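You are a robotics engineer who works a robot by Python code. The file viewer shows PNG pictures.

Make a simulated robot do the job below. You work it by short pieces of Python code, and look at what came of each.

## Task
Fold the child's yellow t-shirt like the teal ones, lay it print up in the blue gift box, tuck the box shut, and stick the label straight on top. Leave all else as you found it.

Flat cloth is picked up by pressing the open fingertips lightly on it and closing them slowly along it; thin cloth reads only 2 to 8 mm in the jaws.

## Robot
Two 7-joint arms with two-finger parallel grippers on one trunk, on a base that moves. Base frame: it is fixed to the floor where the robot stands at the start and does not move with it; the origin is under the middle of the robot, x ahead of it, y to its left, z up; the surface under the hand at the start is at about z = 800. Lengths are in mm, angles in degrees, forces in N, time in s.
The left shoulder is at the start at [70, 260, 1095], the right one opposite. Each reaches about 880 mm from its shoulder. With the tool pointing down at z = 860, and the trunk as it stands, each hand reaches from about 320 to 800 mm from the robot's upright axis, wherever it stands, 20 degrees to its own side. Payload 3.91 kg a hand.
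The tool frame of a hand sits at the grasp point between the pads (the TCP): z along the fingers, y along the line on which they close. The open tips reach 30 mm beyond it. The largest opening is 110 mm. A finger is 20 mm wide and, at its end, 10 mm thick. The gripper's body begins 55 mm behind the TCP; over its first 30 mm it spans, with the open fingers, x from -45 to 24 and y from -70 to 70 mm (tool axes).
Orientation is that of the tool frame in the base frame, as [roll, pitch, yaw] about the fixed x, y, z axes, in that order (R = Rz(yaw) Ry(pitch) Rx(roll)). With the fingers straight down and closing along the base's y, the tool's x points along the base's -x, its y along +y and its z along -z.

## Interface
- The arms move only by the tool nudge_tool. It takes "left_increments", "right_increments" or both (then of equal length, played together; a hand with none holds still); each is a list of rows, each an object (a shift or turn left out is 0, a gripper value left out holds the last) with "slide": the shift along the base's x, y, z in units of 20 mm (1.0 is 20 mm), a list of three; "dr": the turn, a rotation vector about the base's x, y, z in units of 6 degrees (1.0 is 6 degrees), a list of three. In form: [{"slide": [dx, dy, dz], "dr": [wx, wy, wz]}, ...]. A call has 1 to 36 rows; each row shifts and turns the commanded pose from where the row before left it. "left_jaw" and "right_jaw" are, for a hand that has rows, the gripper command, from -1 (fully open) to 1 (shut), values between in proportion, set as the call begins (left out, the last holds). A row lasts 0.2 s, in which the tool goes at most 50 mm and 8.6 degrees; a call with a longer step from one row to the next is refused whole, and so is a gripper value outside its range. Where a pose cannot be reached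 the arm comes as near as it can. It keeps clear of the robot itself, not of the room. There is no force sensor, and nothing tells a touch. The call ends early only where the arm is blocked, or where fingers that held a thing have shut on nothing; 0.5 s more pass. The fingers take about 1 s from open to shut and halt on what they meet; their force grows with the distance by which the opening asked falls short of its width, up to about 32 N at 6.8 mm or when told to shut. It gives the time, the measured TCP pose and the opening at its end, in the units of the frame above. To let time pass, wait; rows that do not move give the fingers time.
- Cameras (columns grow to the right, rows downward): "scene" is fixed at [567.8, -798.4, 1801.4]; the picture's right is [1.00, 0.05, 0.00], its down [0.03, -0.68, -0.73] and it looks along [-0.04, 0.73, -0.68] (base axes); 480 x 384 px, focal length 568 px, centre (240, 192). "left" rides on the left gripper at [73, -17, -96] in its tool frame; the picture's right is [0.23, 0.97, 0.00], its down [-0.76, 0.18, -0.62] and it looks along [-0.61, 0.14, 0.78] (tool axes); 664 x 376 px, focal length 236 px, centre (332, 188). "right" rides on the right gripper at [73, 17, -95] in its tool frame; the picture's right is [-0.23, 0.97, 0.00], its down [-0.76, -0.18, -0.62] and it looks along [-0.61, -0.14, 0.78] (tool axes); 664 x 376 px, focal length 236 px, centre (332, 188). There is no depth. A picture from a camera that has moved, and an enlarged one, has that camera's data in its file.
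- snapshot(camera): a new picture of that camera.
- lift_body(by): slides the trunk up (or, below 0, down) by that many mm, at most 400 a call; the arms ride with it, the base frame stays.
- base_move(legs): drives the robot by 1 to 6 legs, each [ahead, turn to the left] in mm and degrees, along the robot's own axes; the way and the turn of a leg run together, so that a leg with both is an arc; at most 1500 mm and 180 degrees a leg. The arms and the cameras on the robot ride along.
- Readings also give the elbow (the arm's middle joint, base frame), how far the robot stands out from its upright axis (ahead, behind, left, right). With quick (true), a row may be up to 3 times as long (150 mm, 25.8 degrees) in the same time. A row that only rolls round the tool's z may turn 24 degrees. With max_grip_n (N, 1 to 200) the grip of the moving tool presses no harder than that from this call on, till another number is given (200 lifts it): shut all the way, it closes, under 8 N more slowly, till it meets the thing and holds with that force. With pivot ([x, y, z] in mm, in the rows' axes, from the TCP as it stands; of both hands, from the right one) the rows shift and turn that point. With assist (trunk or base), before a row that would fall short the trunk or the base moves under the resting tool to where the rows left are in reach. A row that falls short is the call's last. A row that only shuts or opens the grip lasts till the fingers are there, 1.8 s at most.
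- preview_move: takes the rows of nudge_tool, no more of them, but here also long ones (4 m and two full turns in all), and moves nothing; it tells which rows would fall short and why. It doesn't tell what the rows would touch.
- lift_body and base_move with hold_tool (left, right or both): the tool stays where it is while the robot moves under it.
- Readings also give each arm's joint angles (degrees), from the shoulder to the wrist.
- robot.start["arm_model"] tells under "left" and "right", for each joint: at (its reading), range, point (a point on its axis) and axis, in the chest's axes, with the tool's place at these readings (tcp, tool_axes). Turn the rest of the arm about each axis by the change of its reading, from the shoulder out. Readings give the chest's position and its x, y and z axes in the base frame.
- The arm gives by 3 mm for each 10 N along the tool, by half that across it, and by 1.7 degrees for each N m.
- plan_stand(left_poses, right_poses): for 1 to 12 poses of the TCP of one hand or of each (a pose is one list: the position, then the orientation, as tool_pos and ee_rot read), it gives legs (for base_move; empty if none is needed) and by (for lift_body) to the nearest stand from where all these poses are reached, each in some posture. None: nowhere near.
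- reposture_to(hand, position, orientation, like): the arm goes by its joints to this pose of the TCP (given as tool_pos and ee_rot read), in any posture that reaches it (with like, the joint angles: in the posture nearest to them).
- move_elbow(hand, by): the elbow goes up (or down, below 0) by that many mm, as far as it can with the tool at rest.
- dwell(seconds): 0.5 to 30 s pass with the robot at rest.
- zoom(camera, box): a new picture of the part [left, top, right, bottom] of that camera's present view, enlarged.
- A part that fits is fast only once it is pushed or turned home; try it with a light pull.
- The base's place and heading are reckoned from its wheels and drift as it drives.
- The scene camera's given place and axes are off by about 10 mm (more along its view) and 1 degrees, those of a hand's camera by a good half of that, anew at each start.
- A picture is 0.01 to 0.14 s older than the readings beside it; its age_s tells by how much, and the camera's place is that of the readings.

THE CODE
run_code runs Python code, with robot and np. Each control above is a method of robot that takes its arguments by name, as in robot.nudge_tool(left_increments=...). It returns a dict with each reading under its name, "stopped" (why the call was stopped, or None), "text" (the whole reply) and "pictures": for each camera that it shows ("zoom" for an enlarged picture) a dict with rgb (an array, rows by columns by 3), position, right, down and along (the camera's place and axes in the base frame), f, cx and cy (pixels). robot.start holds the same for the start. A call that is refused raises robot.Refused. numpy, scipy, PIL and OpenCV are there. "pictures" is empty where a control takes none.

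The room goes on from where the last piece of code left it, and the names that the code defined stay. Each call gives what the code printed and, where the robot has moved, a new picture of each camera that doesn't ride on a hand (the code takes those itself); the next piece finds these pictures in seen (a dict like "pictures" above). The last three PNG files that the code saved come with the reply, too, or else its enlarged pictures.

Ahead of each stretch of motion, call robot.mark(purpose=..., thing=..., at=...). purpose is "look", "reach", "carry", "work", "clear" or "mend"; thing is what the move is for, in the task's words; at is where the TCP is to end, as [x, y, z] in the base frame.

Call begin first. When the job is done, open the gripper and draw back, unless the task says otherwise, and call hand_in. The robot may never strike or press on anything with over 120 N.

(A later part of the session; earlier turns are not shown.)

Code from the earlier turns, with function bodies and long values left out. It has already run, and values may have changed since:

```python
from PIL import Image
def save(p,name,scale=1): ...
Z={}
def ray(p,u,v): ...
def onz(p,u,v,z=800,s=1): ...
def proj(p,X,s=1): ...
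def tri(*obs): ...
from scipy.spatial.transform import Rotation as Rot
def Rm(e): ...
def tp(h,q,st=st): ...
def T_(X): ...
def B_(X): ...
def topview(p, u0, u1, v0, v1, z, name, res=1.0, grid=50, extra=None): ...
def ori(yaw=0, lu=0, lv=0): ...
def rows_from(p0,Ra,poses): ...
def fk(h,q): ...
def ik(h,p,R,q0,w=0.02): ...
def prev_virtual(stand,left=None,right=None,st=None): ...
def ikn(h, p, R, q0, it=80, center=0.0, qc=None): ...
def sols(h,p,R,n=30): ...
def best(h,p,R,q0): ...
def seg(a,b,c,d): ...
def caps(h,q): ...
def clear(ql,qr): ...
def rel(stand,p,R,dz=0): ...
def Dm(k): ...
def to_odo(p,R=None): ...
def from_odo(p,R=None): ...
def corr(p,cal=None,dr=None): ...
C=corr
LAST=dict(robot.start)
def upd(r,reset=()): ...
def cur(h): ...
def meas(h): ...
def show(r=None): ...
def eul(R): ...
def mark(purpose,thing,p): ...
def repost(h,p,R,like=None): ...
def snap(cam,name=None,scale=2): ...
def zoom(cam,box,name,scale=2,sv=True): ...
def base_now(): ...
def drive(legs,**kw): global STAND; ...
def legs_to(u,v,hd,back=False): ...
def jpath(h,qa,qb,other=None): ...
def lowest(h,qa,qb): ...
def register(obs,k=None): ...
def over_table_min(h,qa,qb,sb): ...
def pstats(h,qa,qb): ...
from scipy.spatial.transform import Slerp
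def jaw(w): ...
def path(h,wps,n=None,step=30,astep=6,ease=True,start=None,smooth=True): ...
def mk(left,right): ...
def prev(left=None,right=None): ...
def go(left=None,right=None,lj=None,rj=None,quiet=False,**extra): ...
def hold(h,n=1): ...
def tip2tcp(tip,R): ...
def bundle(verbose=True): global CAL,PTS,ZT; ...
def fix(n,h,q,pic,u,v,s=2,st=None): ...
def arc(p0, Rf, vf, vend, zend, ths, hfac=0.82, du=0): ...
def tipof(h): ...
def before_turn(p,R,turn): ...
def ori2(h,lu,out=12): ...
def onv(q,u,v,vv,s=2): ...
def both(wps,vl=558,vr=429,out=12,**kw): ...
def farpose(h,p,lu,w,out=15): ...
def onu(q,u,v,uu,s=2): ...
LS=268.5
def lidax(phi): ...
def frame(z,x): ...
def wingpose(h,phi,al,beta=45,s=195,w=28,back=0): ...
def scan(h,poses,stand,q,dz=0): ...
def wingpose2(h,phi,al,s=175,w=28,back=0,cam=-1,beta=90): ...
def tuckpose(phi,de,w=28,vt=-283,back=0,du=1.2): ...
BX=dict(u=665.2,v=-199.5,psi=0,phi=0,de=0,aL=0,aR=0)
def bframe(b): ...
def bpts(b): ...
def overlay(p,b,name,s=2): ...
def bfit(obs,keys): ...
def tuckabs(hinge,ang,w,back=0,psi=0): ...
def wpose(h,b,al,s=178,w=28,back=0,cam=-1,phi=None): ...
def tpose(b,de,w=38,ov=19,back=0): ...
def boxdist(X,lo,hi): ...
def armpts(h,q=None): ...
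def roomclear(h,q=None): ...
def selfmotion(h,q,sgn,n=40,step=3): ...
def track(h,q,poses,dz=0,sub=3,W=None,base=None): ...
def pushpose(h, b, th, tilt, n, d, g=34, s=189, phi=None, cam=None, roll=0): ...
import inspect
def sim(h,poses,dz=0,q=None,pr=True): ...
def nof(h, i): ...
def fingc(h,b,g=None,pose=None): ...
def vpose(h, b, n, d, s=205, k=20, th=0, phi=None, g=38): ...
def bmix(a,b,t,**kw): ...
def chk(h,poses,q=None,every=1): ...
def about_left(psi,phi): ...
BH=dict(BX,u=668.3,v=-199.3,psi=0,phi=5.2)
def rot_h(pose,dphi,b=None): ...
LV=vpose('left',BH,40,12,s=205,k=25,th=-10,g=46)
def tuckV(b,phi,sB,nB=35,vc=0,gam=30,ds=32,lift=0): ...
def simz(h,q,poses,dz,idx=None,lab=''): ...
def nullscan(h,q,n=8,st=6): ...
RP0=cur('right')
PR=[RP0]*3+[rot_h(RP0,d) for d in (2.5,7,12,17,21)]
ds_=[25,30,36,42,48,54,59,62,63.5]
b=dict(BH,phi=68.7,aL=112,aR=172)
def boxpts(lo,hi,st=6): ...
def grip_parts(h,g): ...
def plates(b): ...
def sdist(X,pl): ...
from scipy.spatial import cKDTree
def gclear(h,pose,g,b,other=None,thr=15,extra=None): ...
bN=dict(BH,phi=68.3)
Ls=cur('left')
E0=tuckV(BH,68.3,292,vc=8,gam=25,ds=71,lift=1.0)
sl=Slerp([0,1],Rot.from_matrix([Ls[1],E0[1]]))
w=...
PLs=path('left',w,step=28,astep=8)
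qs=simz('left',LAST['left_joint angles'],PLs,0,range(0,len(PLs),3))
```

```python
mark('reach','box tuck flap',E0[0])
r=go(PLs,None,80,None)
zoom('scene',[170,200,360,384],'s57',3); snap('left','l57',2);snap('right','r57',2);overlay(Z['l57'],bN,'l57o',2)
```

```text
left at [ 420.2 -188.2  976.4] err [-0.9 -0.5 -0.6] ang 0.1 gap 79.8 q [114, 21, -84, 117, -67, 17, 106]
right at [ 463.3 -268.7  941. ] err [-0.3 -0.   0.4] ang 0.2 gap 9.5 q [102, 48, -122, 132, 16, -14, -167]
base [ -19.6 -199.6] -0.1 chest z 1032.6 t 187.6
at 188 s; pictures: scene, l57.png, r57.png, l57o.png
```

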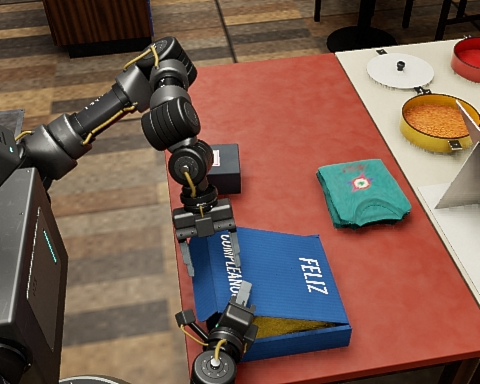

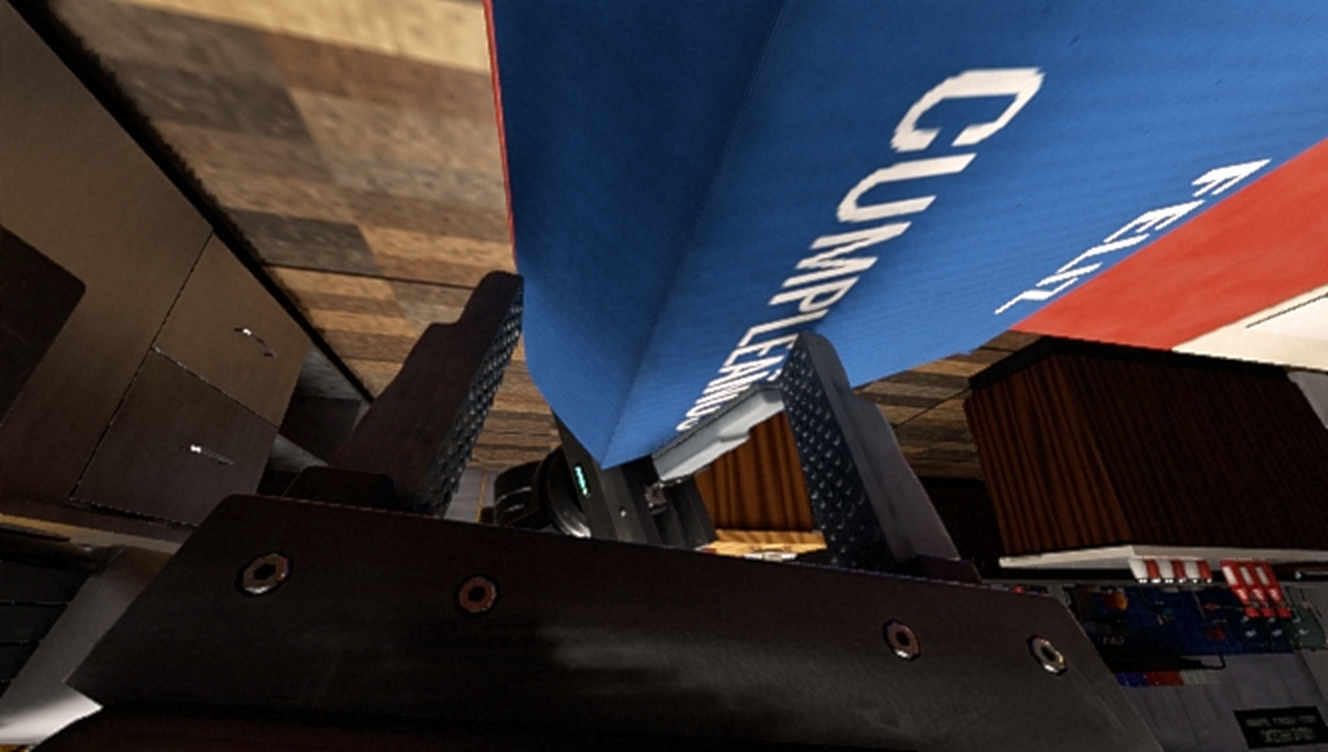

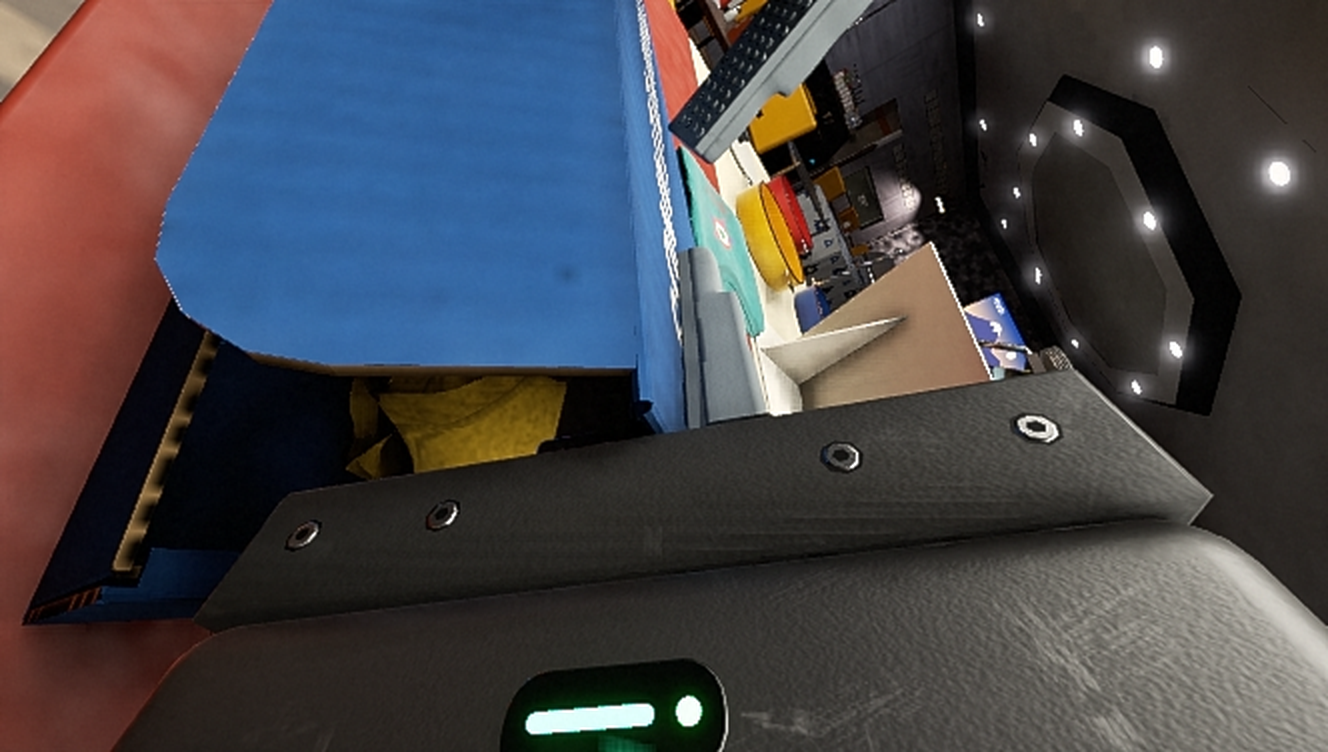

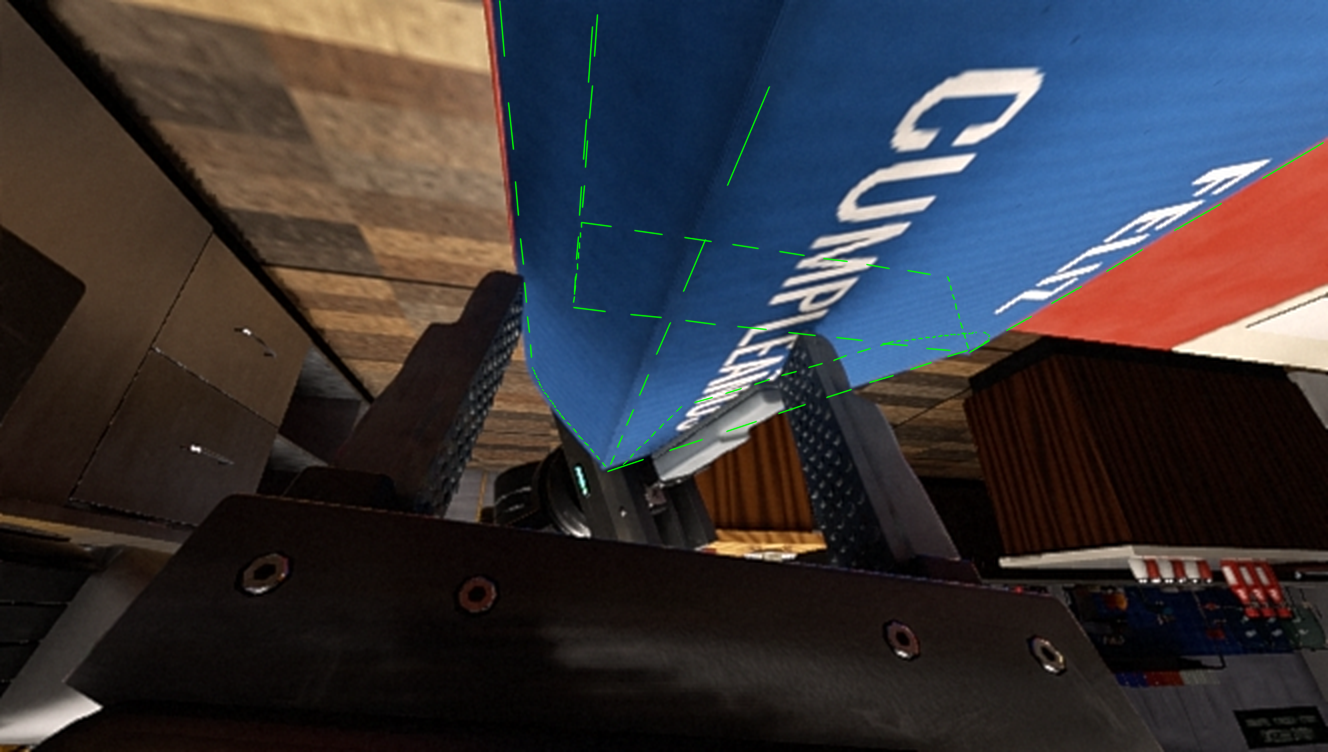

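```python
o,R,es,en,ev=bframe(bN);p0,Rr=cur('right')
rel_=[(p0-ev*a+en*b,Rr) for a,b in ((3,0),(12,0),(20,5),(31,13),(45,19),(62,22),(85,21))]
la=np.radians(15);Rb=frame(np.array([np.sin(la),0,-np.cos(la)]),np.array([np.cos(la),0,np.sin(la)]))
def backup(uf,v=-192,ztip=841):
    z=Rb[:,2];x=Rb[:,0];c=np.array([uf,v,865.5]);t=(865.5-ztip)/np.cos(la)
    return c+x*10+z*t-z*30,Rb
EB=backup(678)
sl=Slerp([0,1],Rot.from_matrix([Rr,Rb]));print(np.degrees((Rot.from_matrix(Rb@Rr.T)).magnitude()))
w=[(rel_[-1][0]+[25,-25,25],sl(.1).as_matrix()),(np.array([570,-365,985.]),sl(.45).as_matrix()),(np.array([655,-270,975.]),sl(.82).as_matrix()),(EB[0]+[10,-4,45],Rb),EB]
PR=rel_+path('right',w,start=rel_[-1],step=30,astep=8.2,ease=False)
print(len(PR))
for i,p in enumerate(PR):
    c=gclear('right',p,70,bN,('left',cur('left'),80))
    if c: print(i,np.round(p[0]),c)
qs=simz('right',LAST['right_joint angles'],PR,0,range(0,len(PR),4));print([round(clear(LAST['left_joint angles'],q)) for q in qs]);prev(None,PR)
print(max(np.degrees(Rot.from_matrix(a[1]@b[1].T).magnitude()) for a,b in zip(PR,PR[1:])))
```

```text
137.61054075477384
26
0 [ 464. -272.  941.] ['body/lid 0', 'body/flap 7', 'body/sideR 14']
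1 [ 464. -281.  941.] ['body/lid 9', 'body/flap 15']
3 [ 459. -300.  929.] ['f+/lid 15', 'f-/sideR 13']
4 [ 457. -314.  923.] ['f+/lid 9', 'f-/sideR 5']
5 [ 456. -331.  920.] ['f+/lid 6', 'f-/sideR 4']
6 [ 456. -354.  921.] ['f+/lid 13', 'f-/sideR 9']
25 [ 686. -192.  873.] ['f+/lid 9', 'f+/back 8', 'f-/lid 9', 'f-/back 8']
 r 0 [464, -272, 941] [102, 48, -123, 131, 16, -13, -167] mar 4 e0 el [318, -726, 1074] {'table': 81, 'disp': 438}
 r 4 [457, -314, 923] [101, 55, -125, 132, 16, -7, -171] mar 0 e0 el [284, -758, 1061] {'table': 63, 'disp': 478}
 r 8 [485, -379, 949] [111, 64, -126, 132, 7, -9, -153] mar 12 e0 el [233, -789, 1082] {'table': 108, 'disp': 540}
 r 12 [546, -371, 981] [125, 50, -126, 129, -15, -26, -103] mar 15 e0 el [275, -733, 1169] {'table': 154, 'disp': 521}
 r 16 [603, -342, 984] [131, 28, -126, 113, -38, -16, -54] mar 21 e0 el [322, -614, 1249] {'table': 178, 'disp': 468}
 r 20 [655, -269, 975] [126, 5, -123, 80, -54, 12, -31] mar 23 e0 el [366, -467, 1243] {'table': 185, 'disp': 386}
 r 24 [695, -194, 903] [108, -24, -150, 25, -57, 55, -25] mar -2 e0 el [380, -290, 1112] {'table': 121, 'disp': 309}
[40, 47, 53, 62, 75, 90, 110, 132, 144, 152, 160, 152, 147, 146, 144, 138, 130, 118, 109, 106, 107, 96, 78, 34, 19, 18]
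preview: every row is in reach
8.078303534265832
at 188 s; pictures: scene
```

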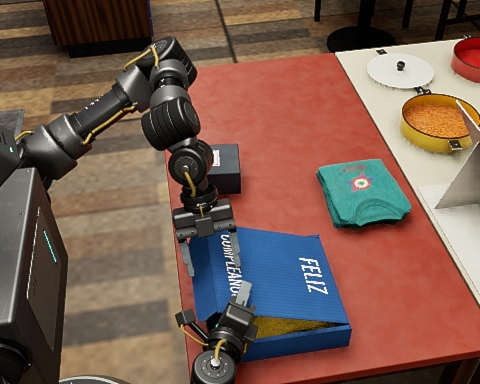

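```python
rel_=[(p0-ev*a+en*b,Rr) for a,b in ((3,0),(12,0),(20,5),(31,13),(45,18),(62,21),(88,19))]
mark('clear','box lid right wing',rel_[-1][0])
r=go(None,rel_,None,70)
zoom('scene',[170,200,360,384],'s58',3); snap('left','l58',2);snap('right','r58',2);overlay(Z['s58'],dict(bN,aR=90,aL=87),'s58',3)
```

```text
left at [ 420.7 -187.8  977.2] err [-0.4 -0.1  0.2] ang 0.2 gap 79.8 q [114, 21, -84, 117, -67, 16, 106]
right at [ 455.8 -356.8  923.5] err [-0.8 -0.1  0.5] ang 0.3 gap 70.5 q [101, 63, -123, 131, 12, 0, -172]
base [ -19.6 -199.6] -0.1 chest z 1033.6 t 189.5
at 190 s; pictures: scene, l58.png, r58.png, s58.png
```

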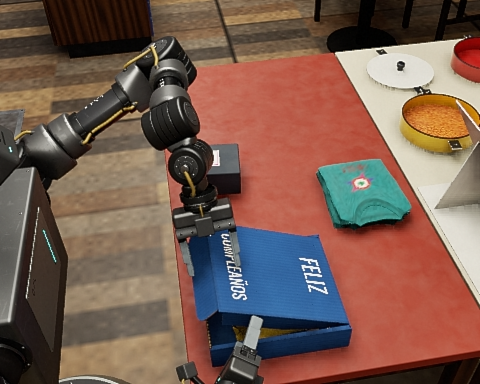

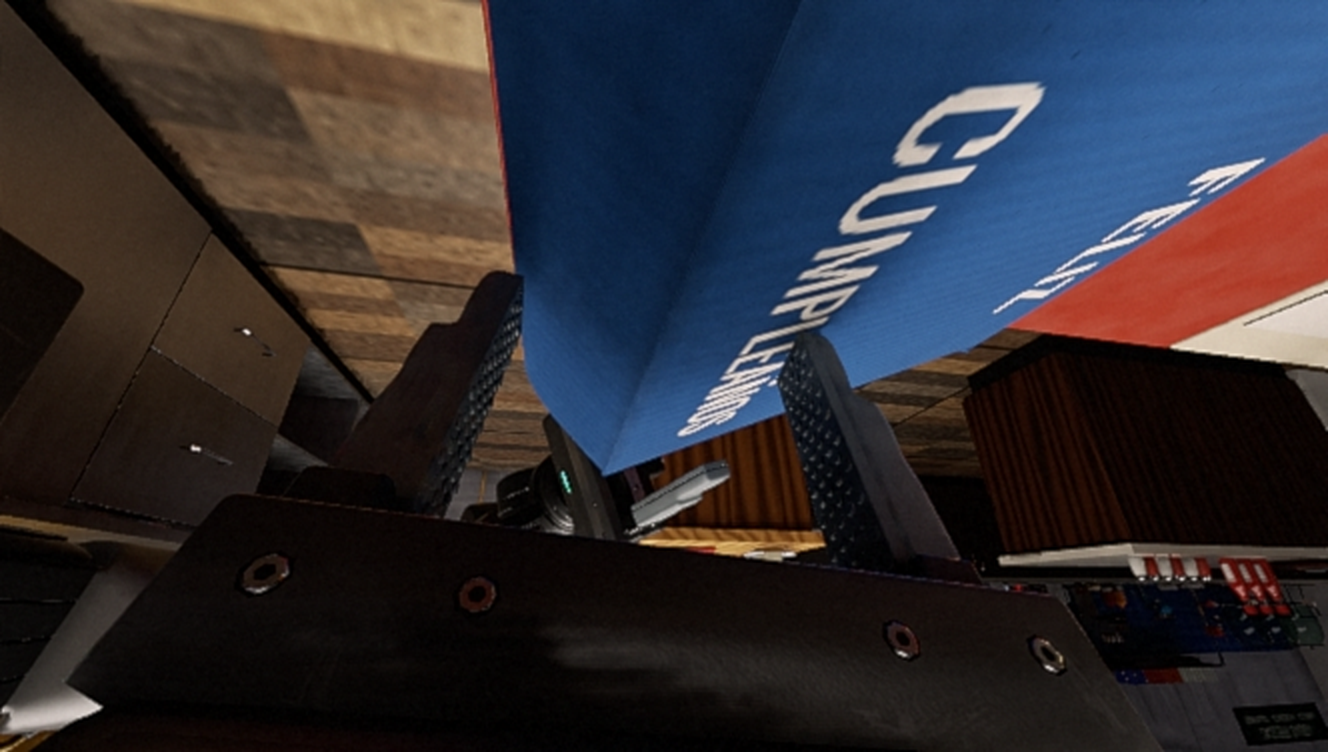

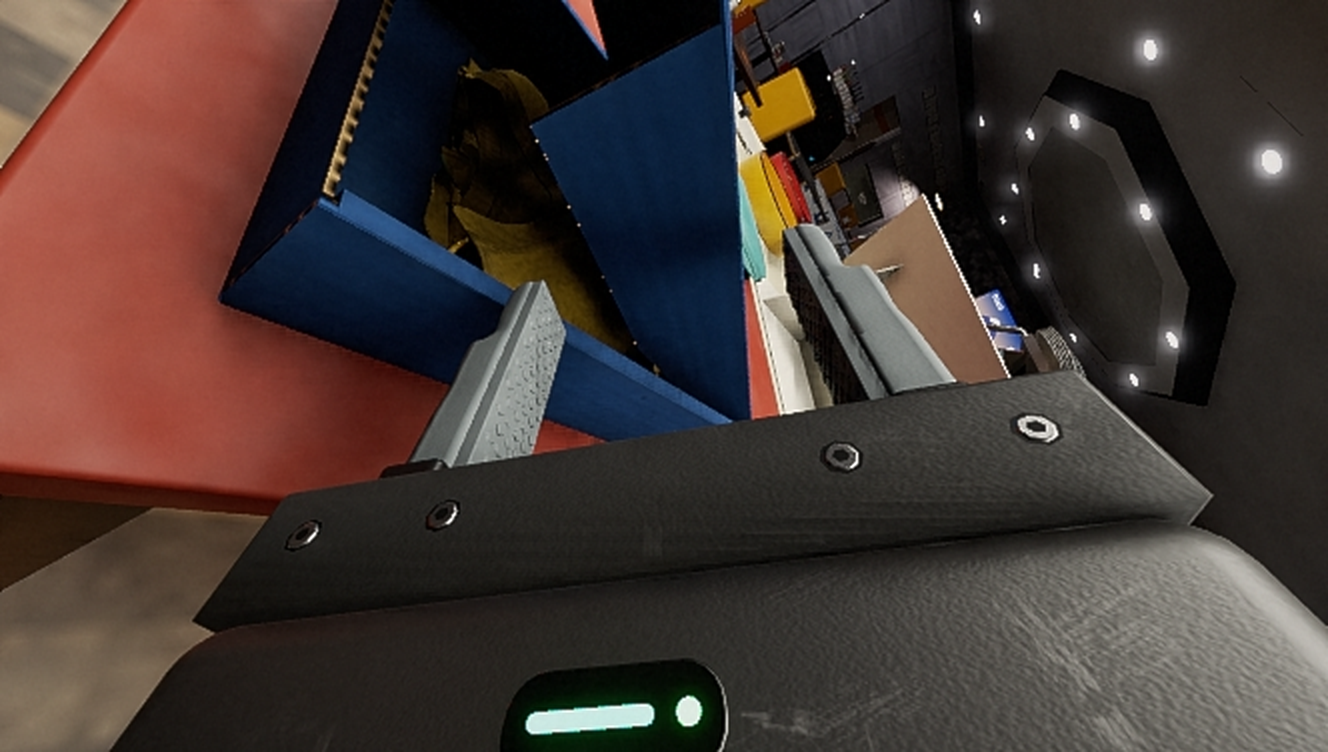

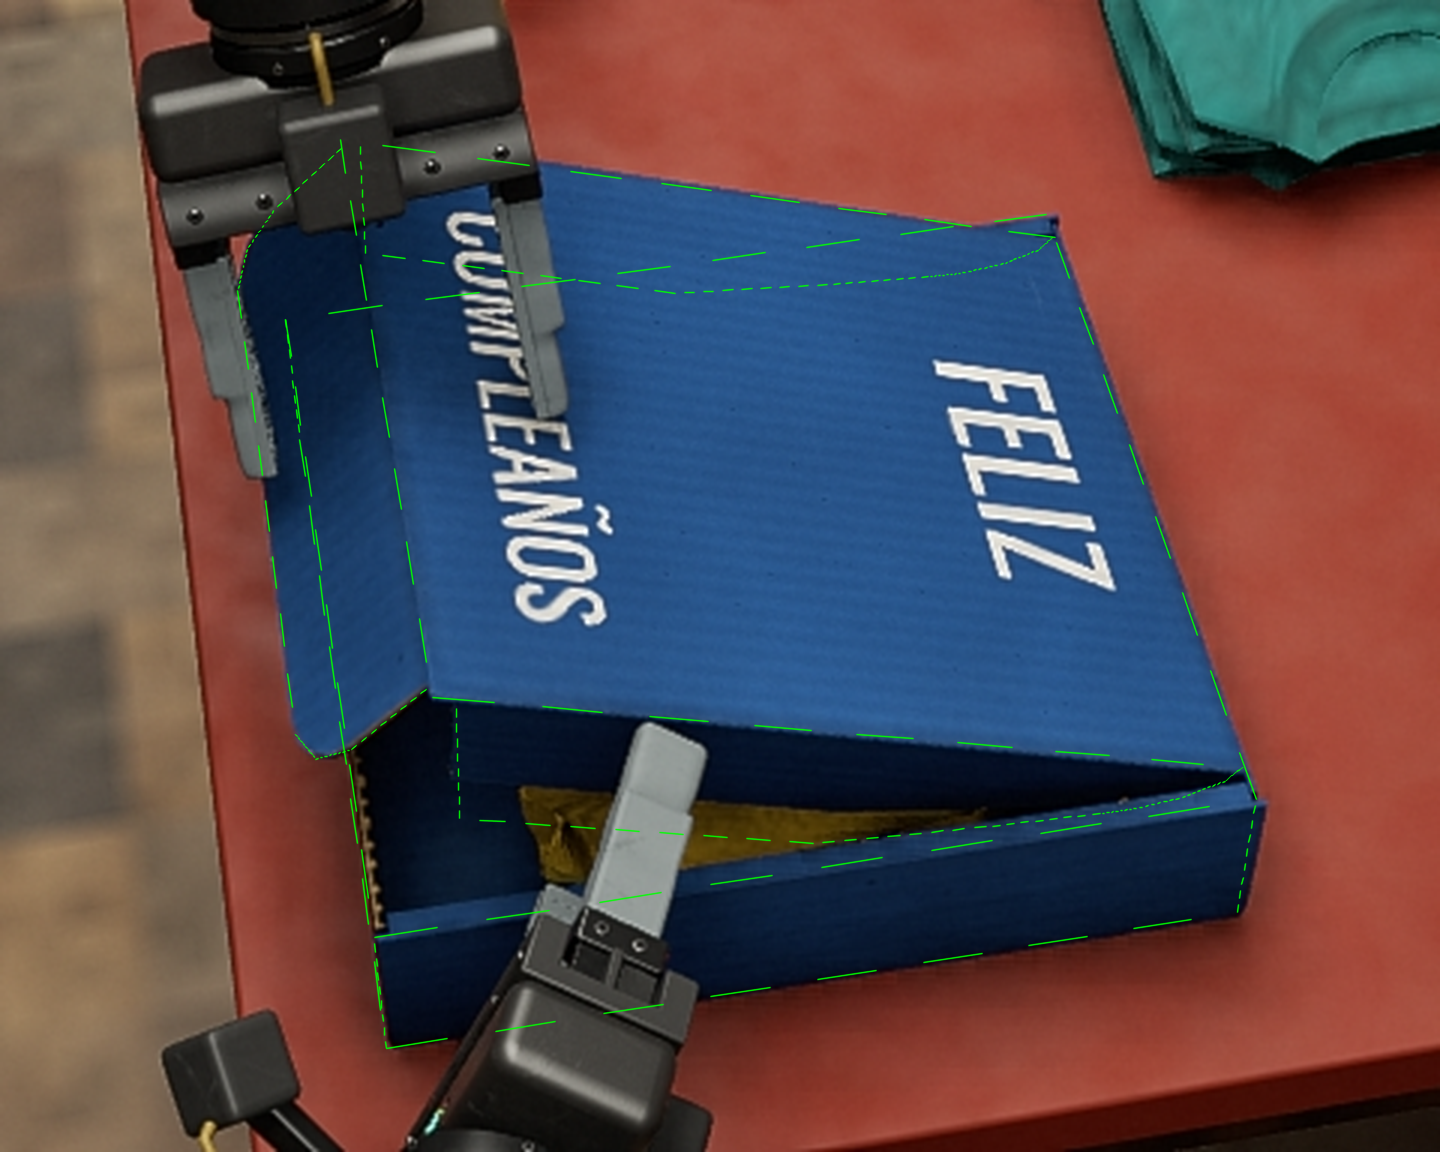

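```python
BX.update(bN);BX['aR']=105
b_,c_=Z['s58'],Z['r58']
obs=[('ftR',b_,374,936,3),('fbR',b_,386,1047,3),('bbR',b_,1241,912,3),('lidR',b_,431,695,3),(('hR','lidR'),b_,1000,747,3),(('hL','lidL'),b_,800,200,3),(('w6R','w7R'),b_,600,792,3),(('tk3L','tk3R'),b_,281,620,3),
('ftR',c_,318,200,2),('fbR',c_,219,300,2),(('ftL','ftR'),c_,385,0,2),('w7R',c_,531,126,2),(('w6R','w7R'),c_,610,295,2),(('hR','lidR'),c_,748,400,2),(('hR','lidR'),c_,734,60,2)]
bfit(obs,['u','v','psi','phi','aR','de'])
overlay(c_,BX,'ov1',2)
for px in ((860,830),(760,852),(980,812)):
    print([np.round(T_(onz(C(b_),px[0]/3,px[1]/3,z))) if False else None for z in (810,)])
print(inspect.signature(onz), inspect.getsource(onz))
zoom('right',[200,20,400,220],'r59',2)
im=np.asarray(Z['r59']['rgb']).astype(float)/255;Image.fromarray((im**.5*255).astype(np.uint8)).resize((1328,752)).save('r59.png')
```

```text
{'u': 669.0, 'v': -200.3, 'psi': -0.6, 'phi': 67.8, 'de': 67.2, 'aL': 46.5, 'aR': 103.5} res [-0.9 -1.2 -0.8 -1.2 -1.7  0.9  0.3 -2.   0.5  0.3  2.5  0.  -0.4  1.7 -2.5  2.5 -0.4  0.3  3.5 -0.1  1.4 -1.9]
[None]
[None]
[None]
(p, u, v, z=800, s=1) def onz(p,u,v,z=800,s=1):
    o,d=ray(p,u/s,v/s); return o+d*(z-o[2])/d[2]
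at 190 s; pictures: ov1.png, r59.png
```

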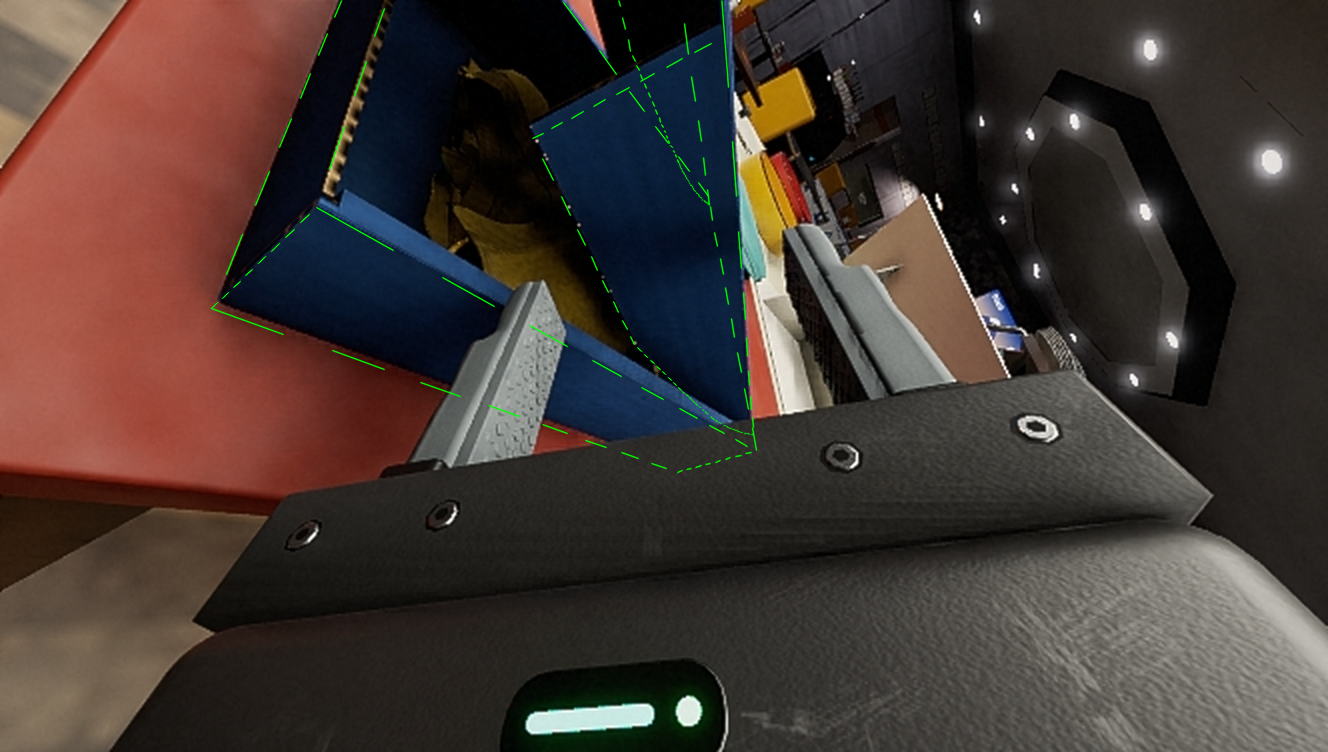

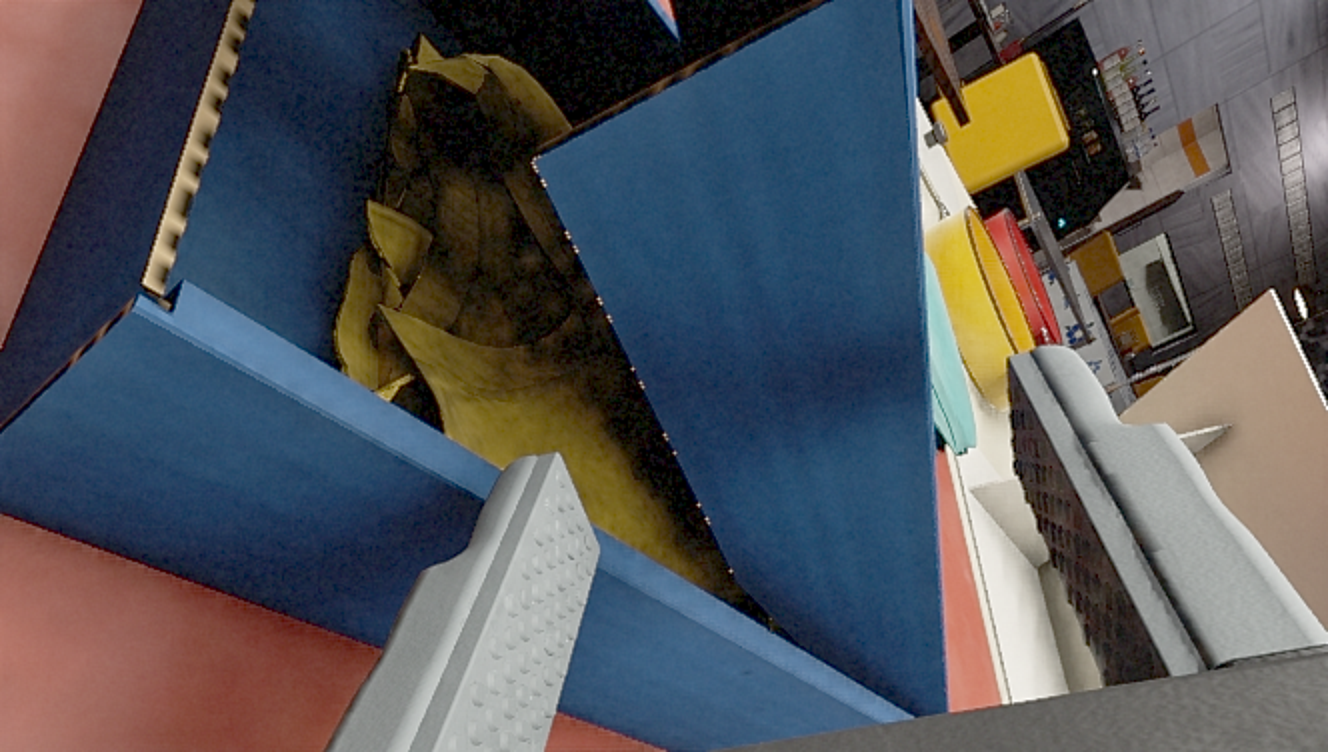

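```python
BH=dict(BX,aL=87);bN=dict(BH)
la=np.radians(17);lr=np.radians(12)
xb=np.array([np.cos(la),0,np.sin(la)]);z0=np.array([np.sin(la),0,-np.cos(la)]);zb=z0*np.cos(lr)+np.array([0,1.,0])*np.sin(lr);Rb=frame(zb,xb)
def backup(uf,v=-232,dep=27):
    c=np.array([uf,v,865.5]);return c+xb*10+zb*dep-zb*30,Rb
EB=backup(676.5)
Rr=cur('right')[1];sl=Slerp([0,1],Rot.from_matrix([Rr,Rb]))
w=[(cur('right')[0]+[28,-22,28],sl(.12).as_matrix()),(np.array([570,-368,985.]),sl(.5).as_matrix()),(np.array([655,-295,970.]),sl(.86).as_matrix()),(EB[0]+[6,-10,42],Rb),EB]
PR=path('right',w,step=32,astep=7.4)
print(len(PR),max(np.degrees(Rot.from_matrix(a[1]@b[1].T).magnitude()) for a,b in zip(PR,PR[1:])))
for i,p in enumerate([cur('right')]+PR):
    c=gclear('right',p,110,bN,('left',cur('left'),80))
    if c: print(i,np.round(p[0]),c)
qs=simz('right',LAST['right_joint angles'],PR,0,[4,8,12,len(PR)-3,len(PR)-1]);print([round(clear(LAST['left_joint angles'],q)) for q in qs]);prev(None,PR)
for sy in (1,-1): print(np.round(EB[0]+Rb@[-10,sy*60,30]))
```

```text
21 8.158082758385952
0 [ 457. -357.  923.] ['f-/sideR 3']
1 [ 466. -366.  933.] ['f-/sideR 13']
7 [ 532. -375.  977.] ['f-/lid 13']
21 [ 685. -233.  871.] ['f+/lid 7', 'f+/back 7', 'f+/sideR 12', 'f-/lid 6', 'f-/back 5', 'body/lid 12']
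 r 4 [508, -378, 965] [113, 61, -121, 131, -3, -15, -133] mar 13 e0 el [244, -780, 1100] {'table': 129, 'disp': 537}
 r 8 [559, -370, 984] [125, 48, -121, 124, -24, -20, -85] mar 19 e0 el [283, -723, 1178] {'table': 170, 'disp': 517}
 r 12 [614, -339, 981] [127, 29, -120, 106, -41, -5, -47] mar 26 e0 el [332, -623, 1228] {'table': 181, 'disp': 469}
 r 18 [691, -244, 916] [114, -1, -122, 55, -55, 29, -27] mar 22 e0 el [403, -430, 1170] {'table': 130, 'disp': 370}
 r 20 [685, -233, 871] [110, -1, -121, 58, -53, 24, -24] mar 22 e0 el [411, -430, 1146] {'table': 86, 'disp': 348}
[123, 135, 143, 149, 156, 163, 160, 158, 154, 151, 149, 143, 136, 130, 129, 133, 142, 142, 128, 116, 106]
preview: every row is in reach
[ 688. -285.  828.]
[ 681. -168.  852.]
at 190 s; pictures: scene
```

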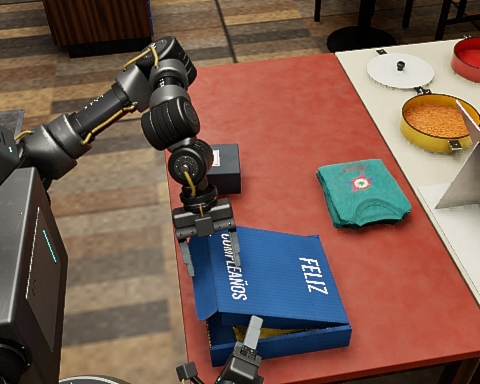

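```python
EB=backup(678,dep=29);EC=backup(670.5,dep=29)
w=[(cur('right')[0]+[26,-26,28],sl(.12).as_matrix()),(np.array([570,-370,987.]),sl(.5).as_matrix()),(np.array([655,-295,970.]),sl(.86).as_matrix()),(EB[0]+[5,-10,44],Rb),EB]
PR=path('right',w,step=32,astep=7.4)+[EC]
mark('reach','blue gift box (back it up)',EC[0])
r=go(None,PR,None,110)
zoom('scene',[170,200,360,384],'s60',3); snap('right','r60',2);snap('left','l60',2);overlay(Z['s60'],bN,'s60',3);overlay(Z['r60'],bN,'r60',2)
```

```text
left at [ 420.7 -187.7  977.2] err [-0.4  0.   0.2] ang 0.2 gap 79.8 q [114, 21, -84, 117, -67, 16, 106]
right at [ 679.4 -231.8  869.8] err [-0.4  0.4  0.4] ang 0.1 gap 110.0 q [109, 0, -119, 60, -54, 21, -24]
base [ -19.6 -199.6] -0.1 chest z 1034.1 t 194.4
at 195 s; pictures: scene, l60.png, s60.png, r60.png
```

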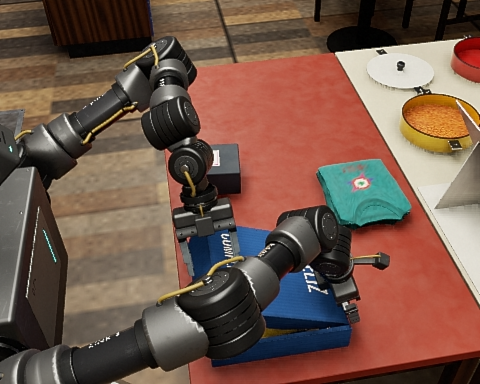

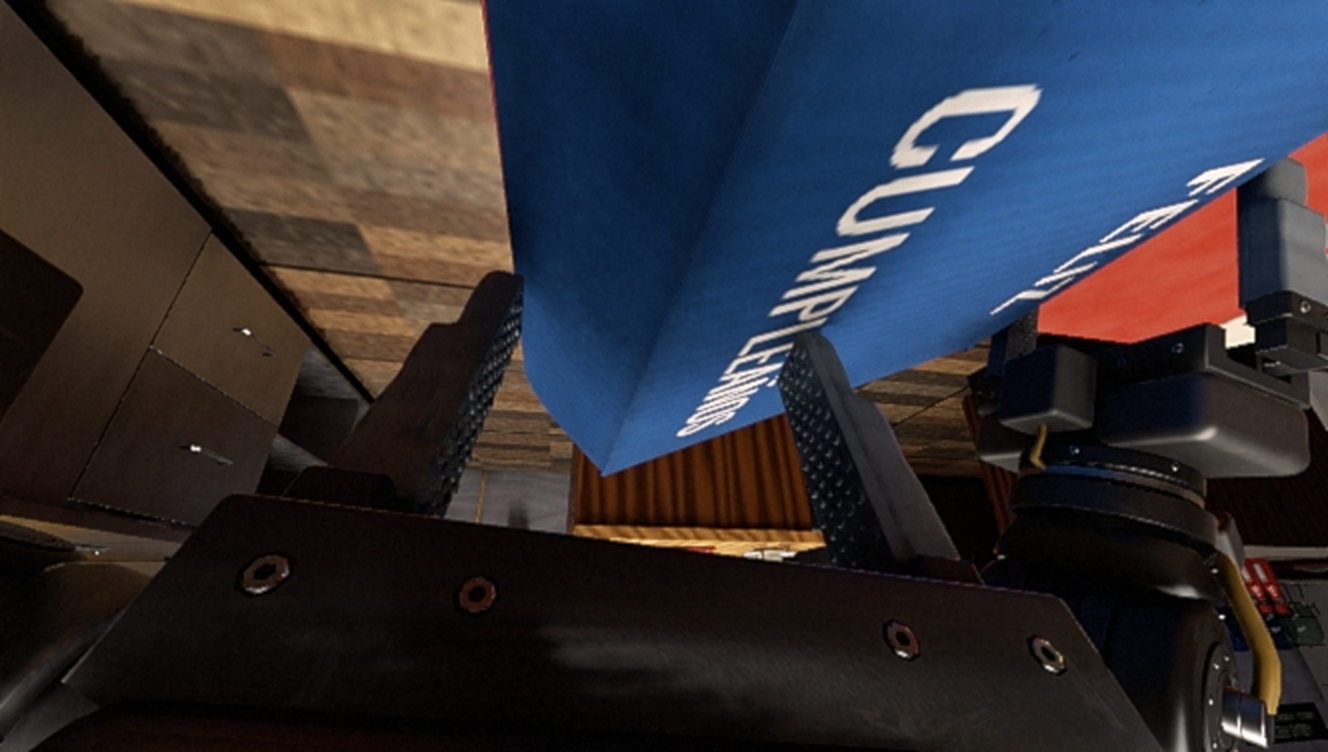

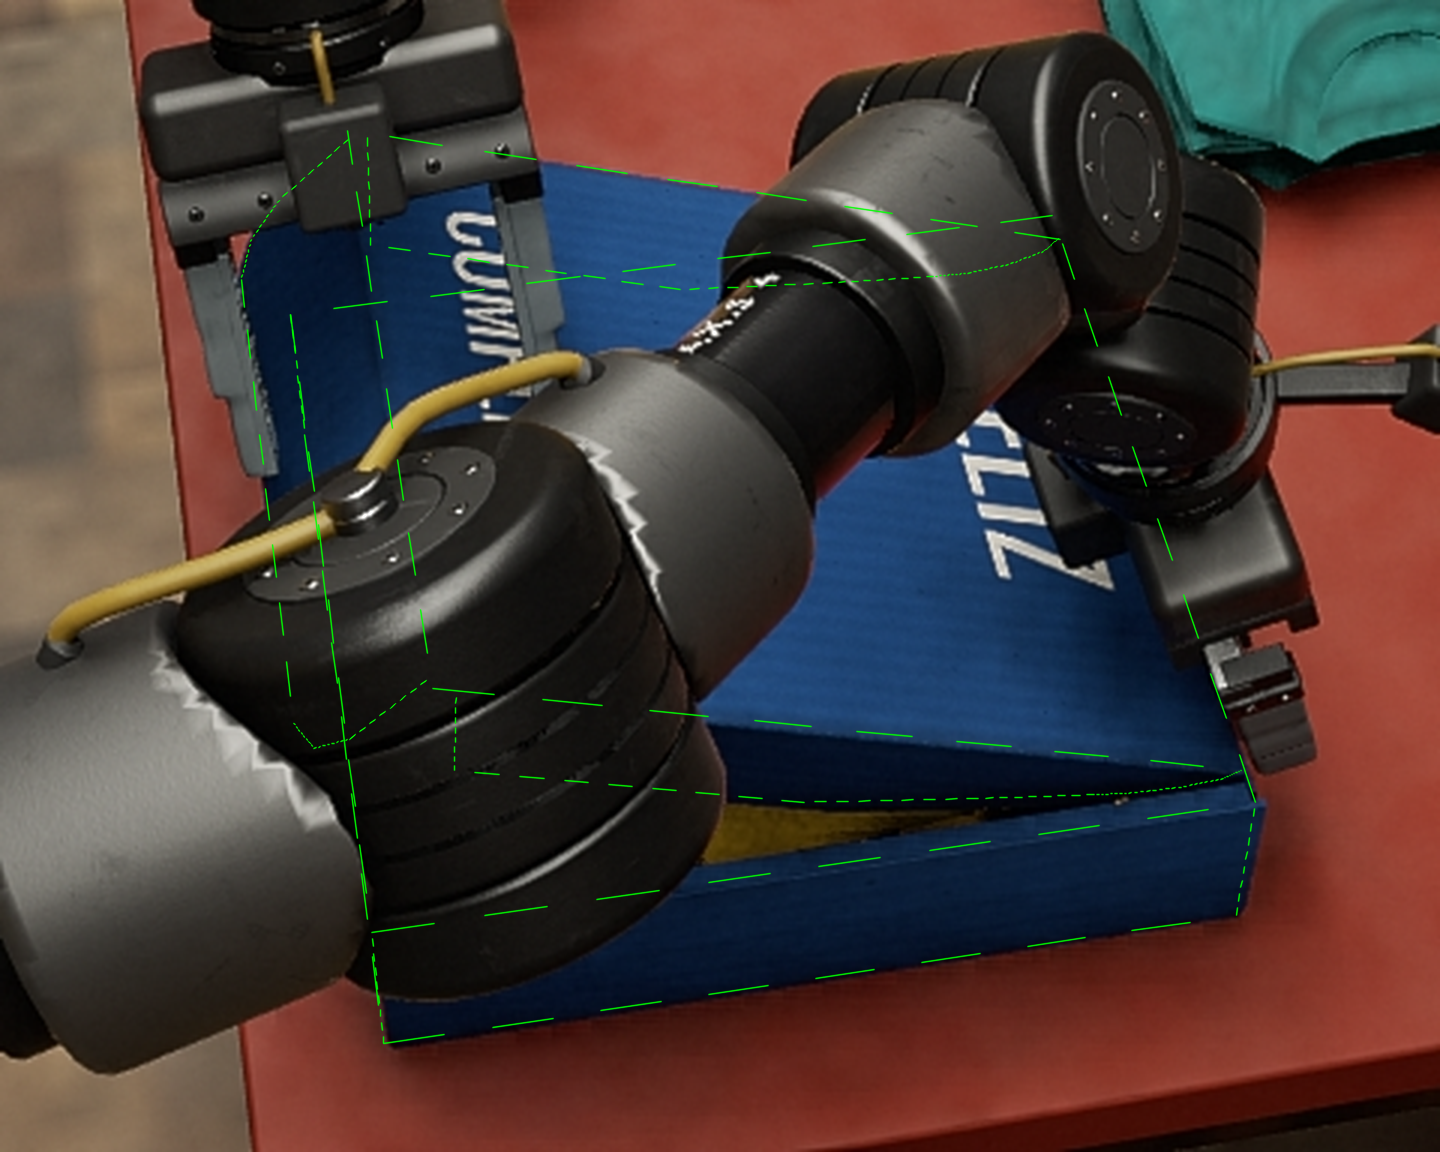

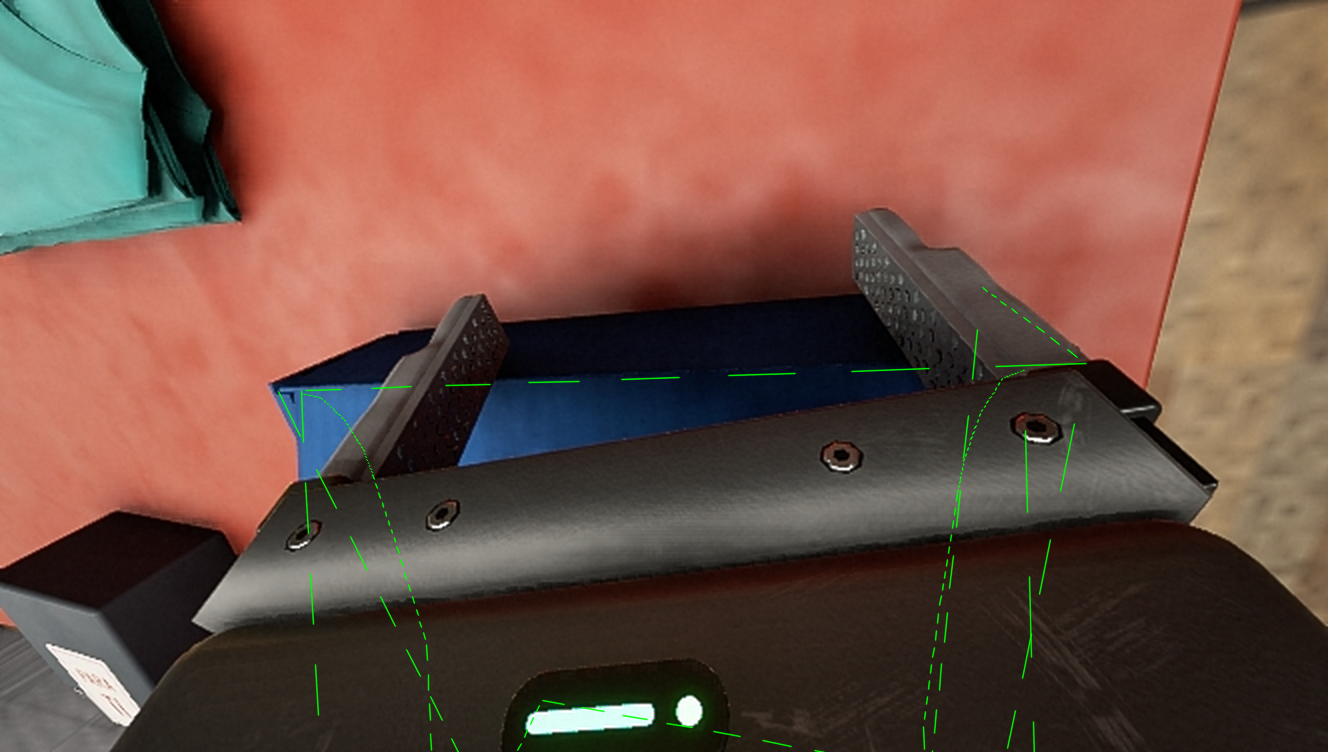

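```python
BH=dict(BX,u=668.6,v=-199.6,psi=-0.2,aL=87)
PLs=[tuckV(BH,f,s_,vc=v_,gam=25,ds=71,lift=1.0) for f,s_,v_ in ((68.3,285,8),(68.4,277,7),(68.6,269,6),(69,261,5),(70,256,4),(71.5,254,4))]
for p in PLs[-1:]: print(gclear('left',p,80,dict(BH,phi=71.5,de=113),('right',cur('right'),110)))
if prev(PLs,None):
    mark('work','box tuck flap',tuckV(BH,80,254,vc=4,gam=25,ds=71)[0])
    r=go(PLs,None)
    b=dict(BH,phi=71.3,de=110)
    zoom('scene',[170,200,360,384],'s61',3);snap('left','l61',2);overlay(Z['s61'],b,'s61',3);overlay(Z['l61'],b,'l61o',2)
```

```text
['f+/lid 1', 'f-/lid 1', 'f-/flap -1']
preview: every row is in reach
left at [ 450.5 -190.9  951.9] err [-1.1  0.4  1. ] ang 0.3 gap 80.2 q [111, 20, -87, 114, -67, 11, 100]
right at [ 679.5 -232.1  870.5] err [-0.2  0.1  1.1] ang 0.1 gap 110.0 q [109, 0, -119, 60, -54, 21, -24]
base [ -19.6 -199.6] -0.1 chest z 1034.1 t 196.1
at 196 s; pictures: scene, l61.png, s61.png, l61o.png
```

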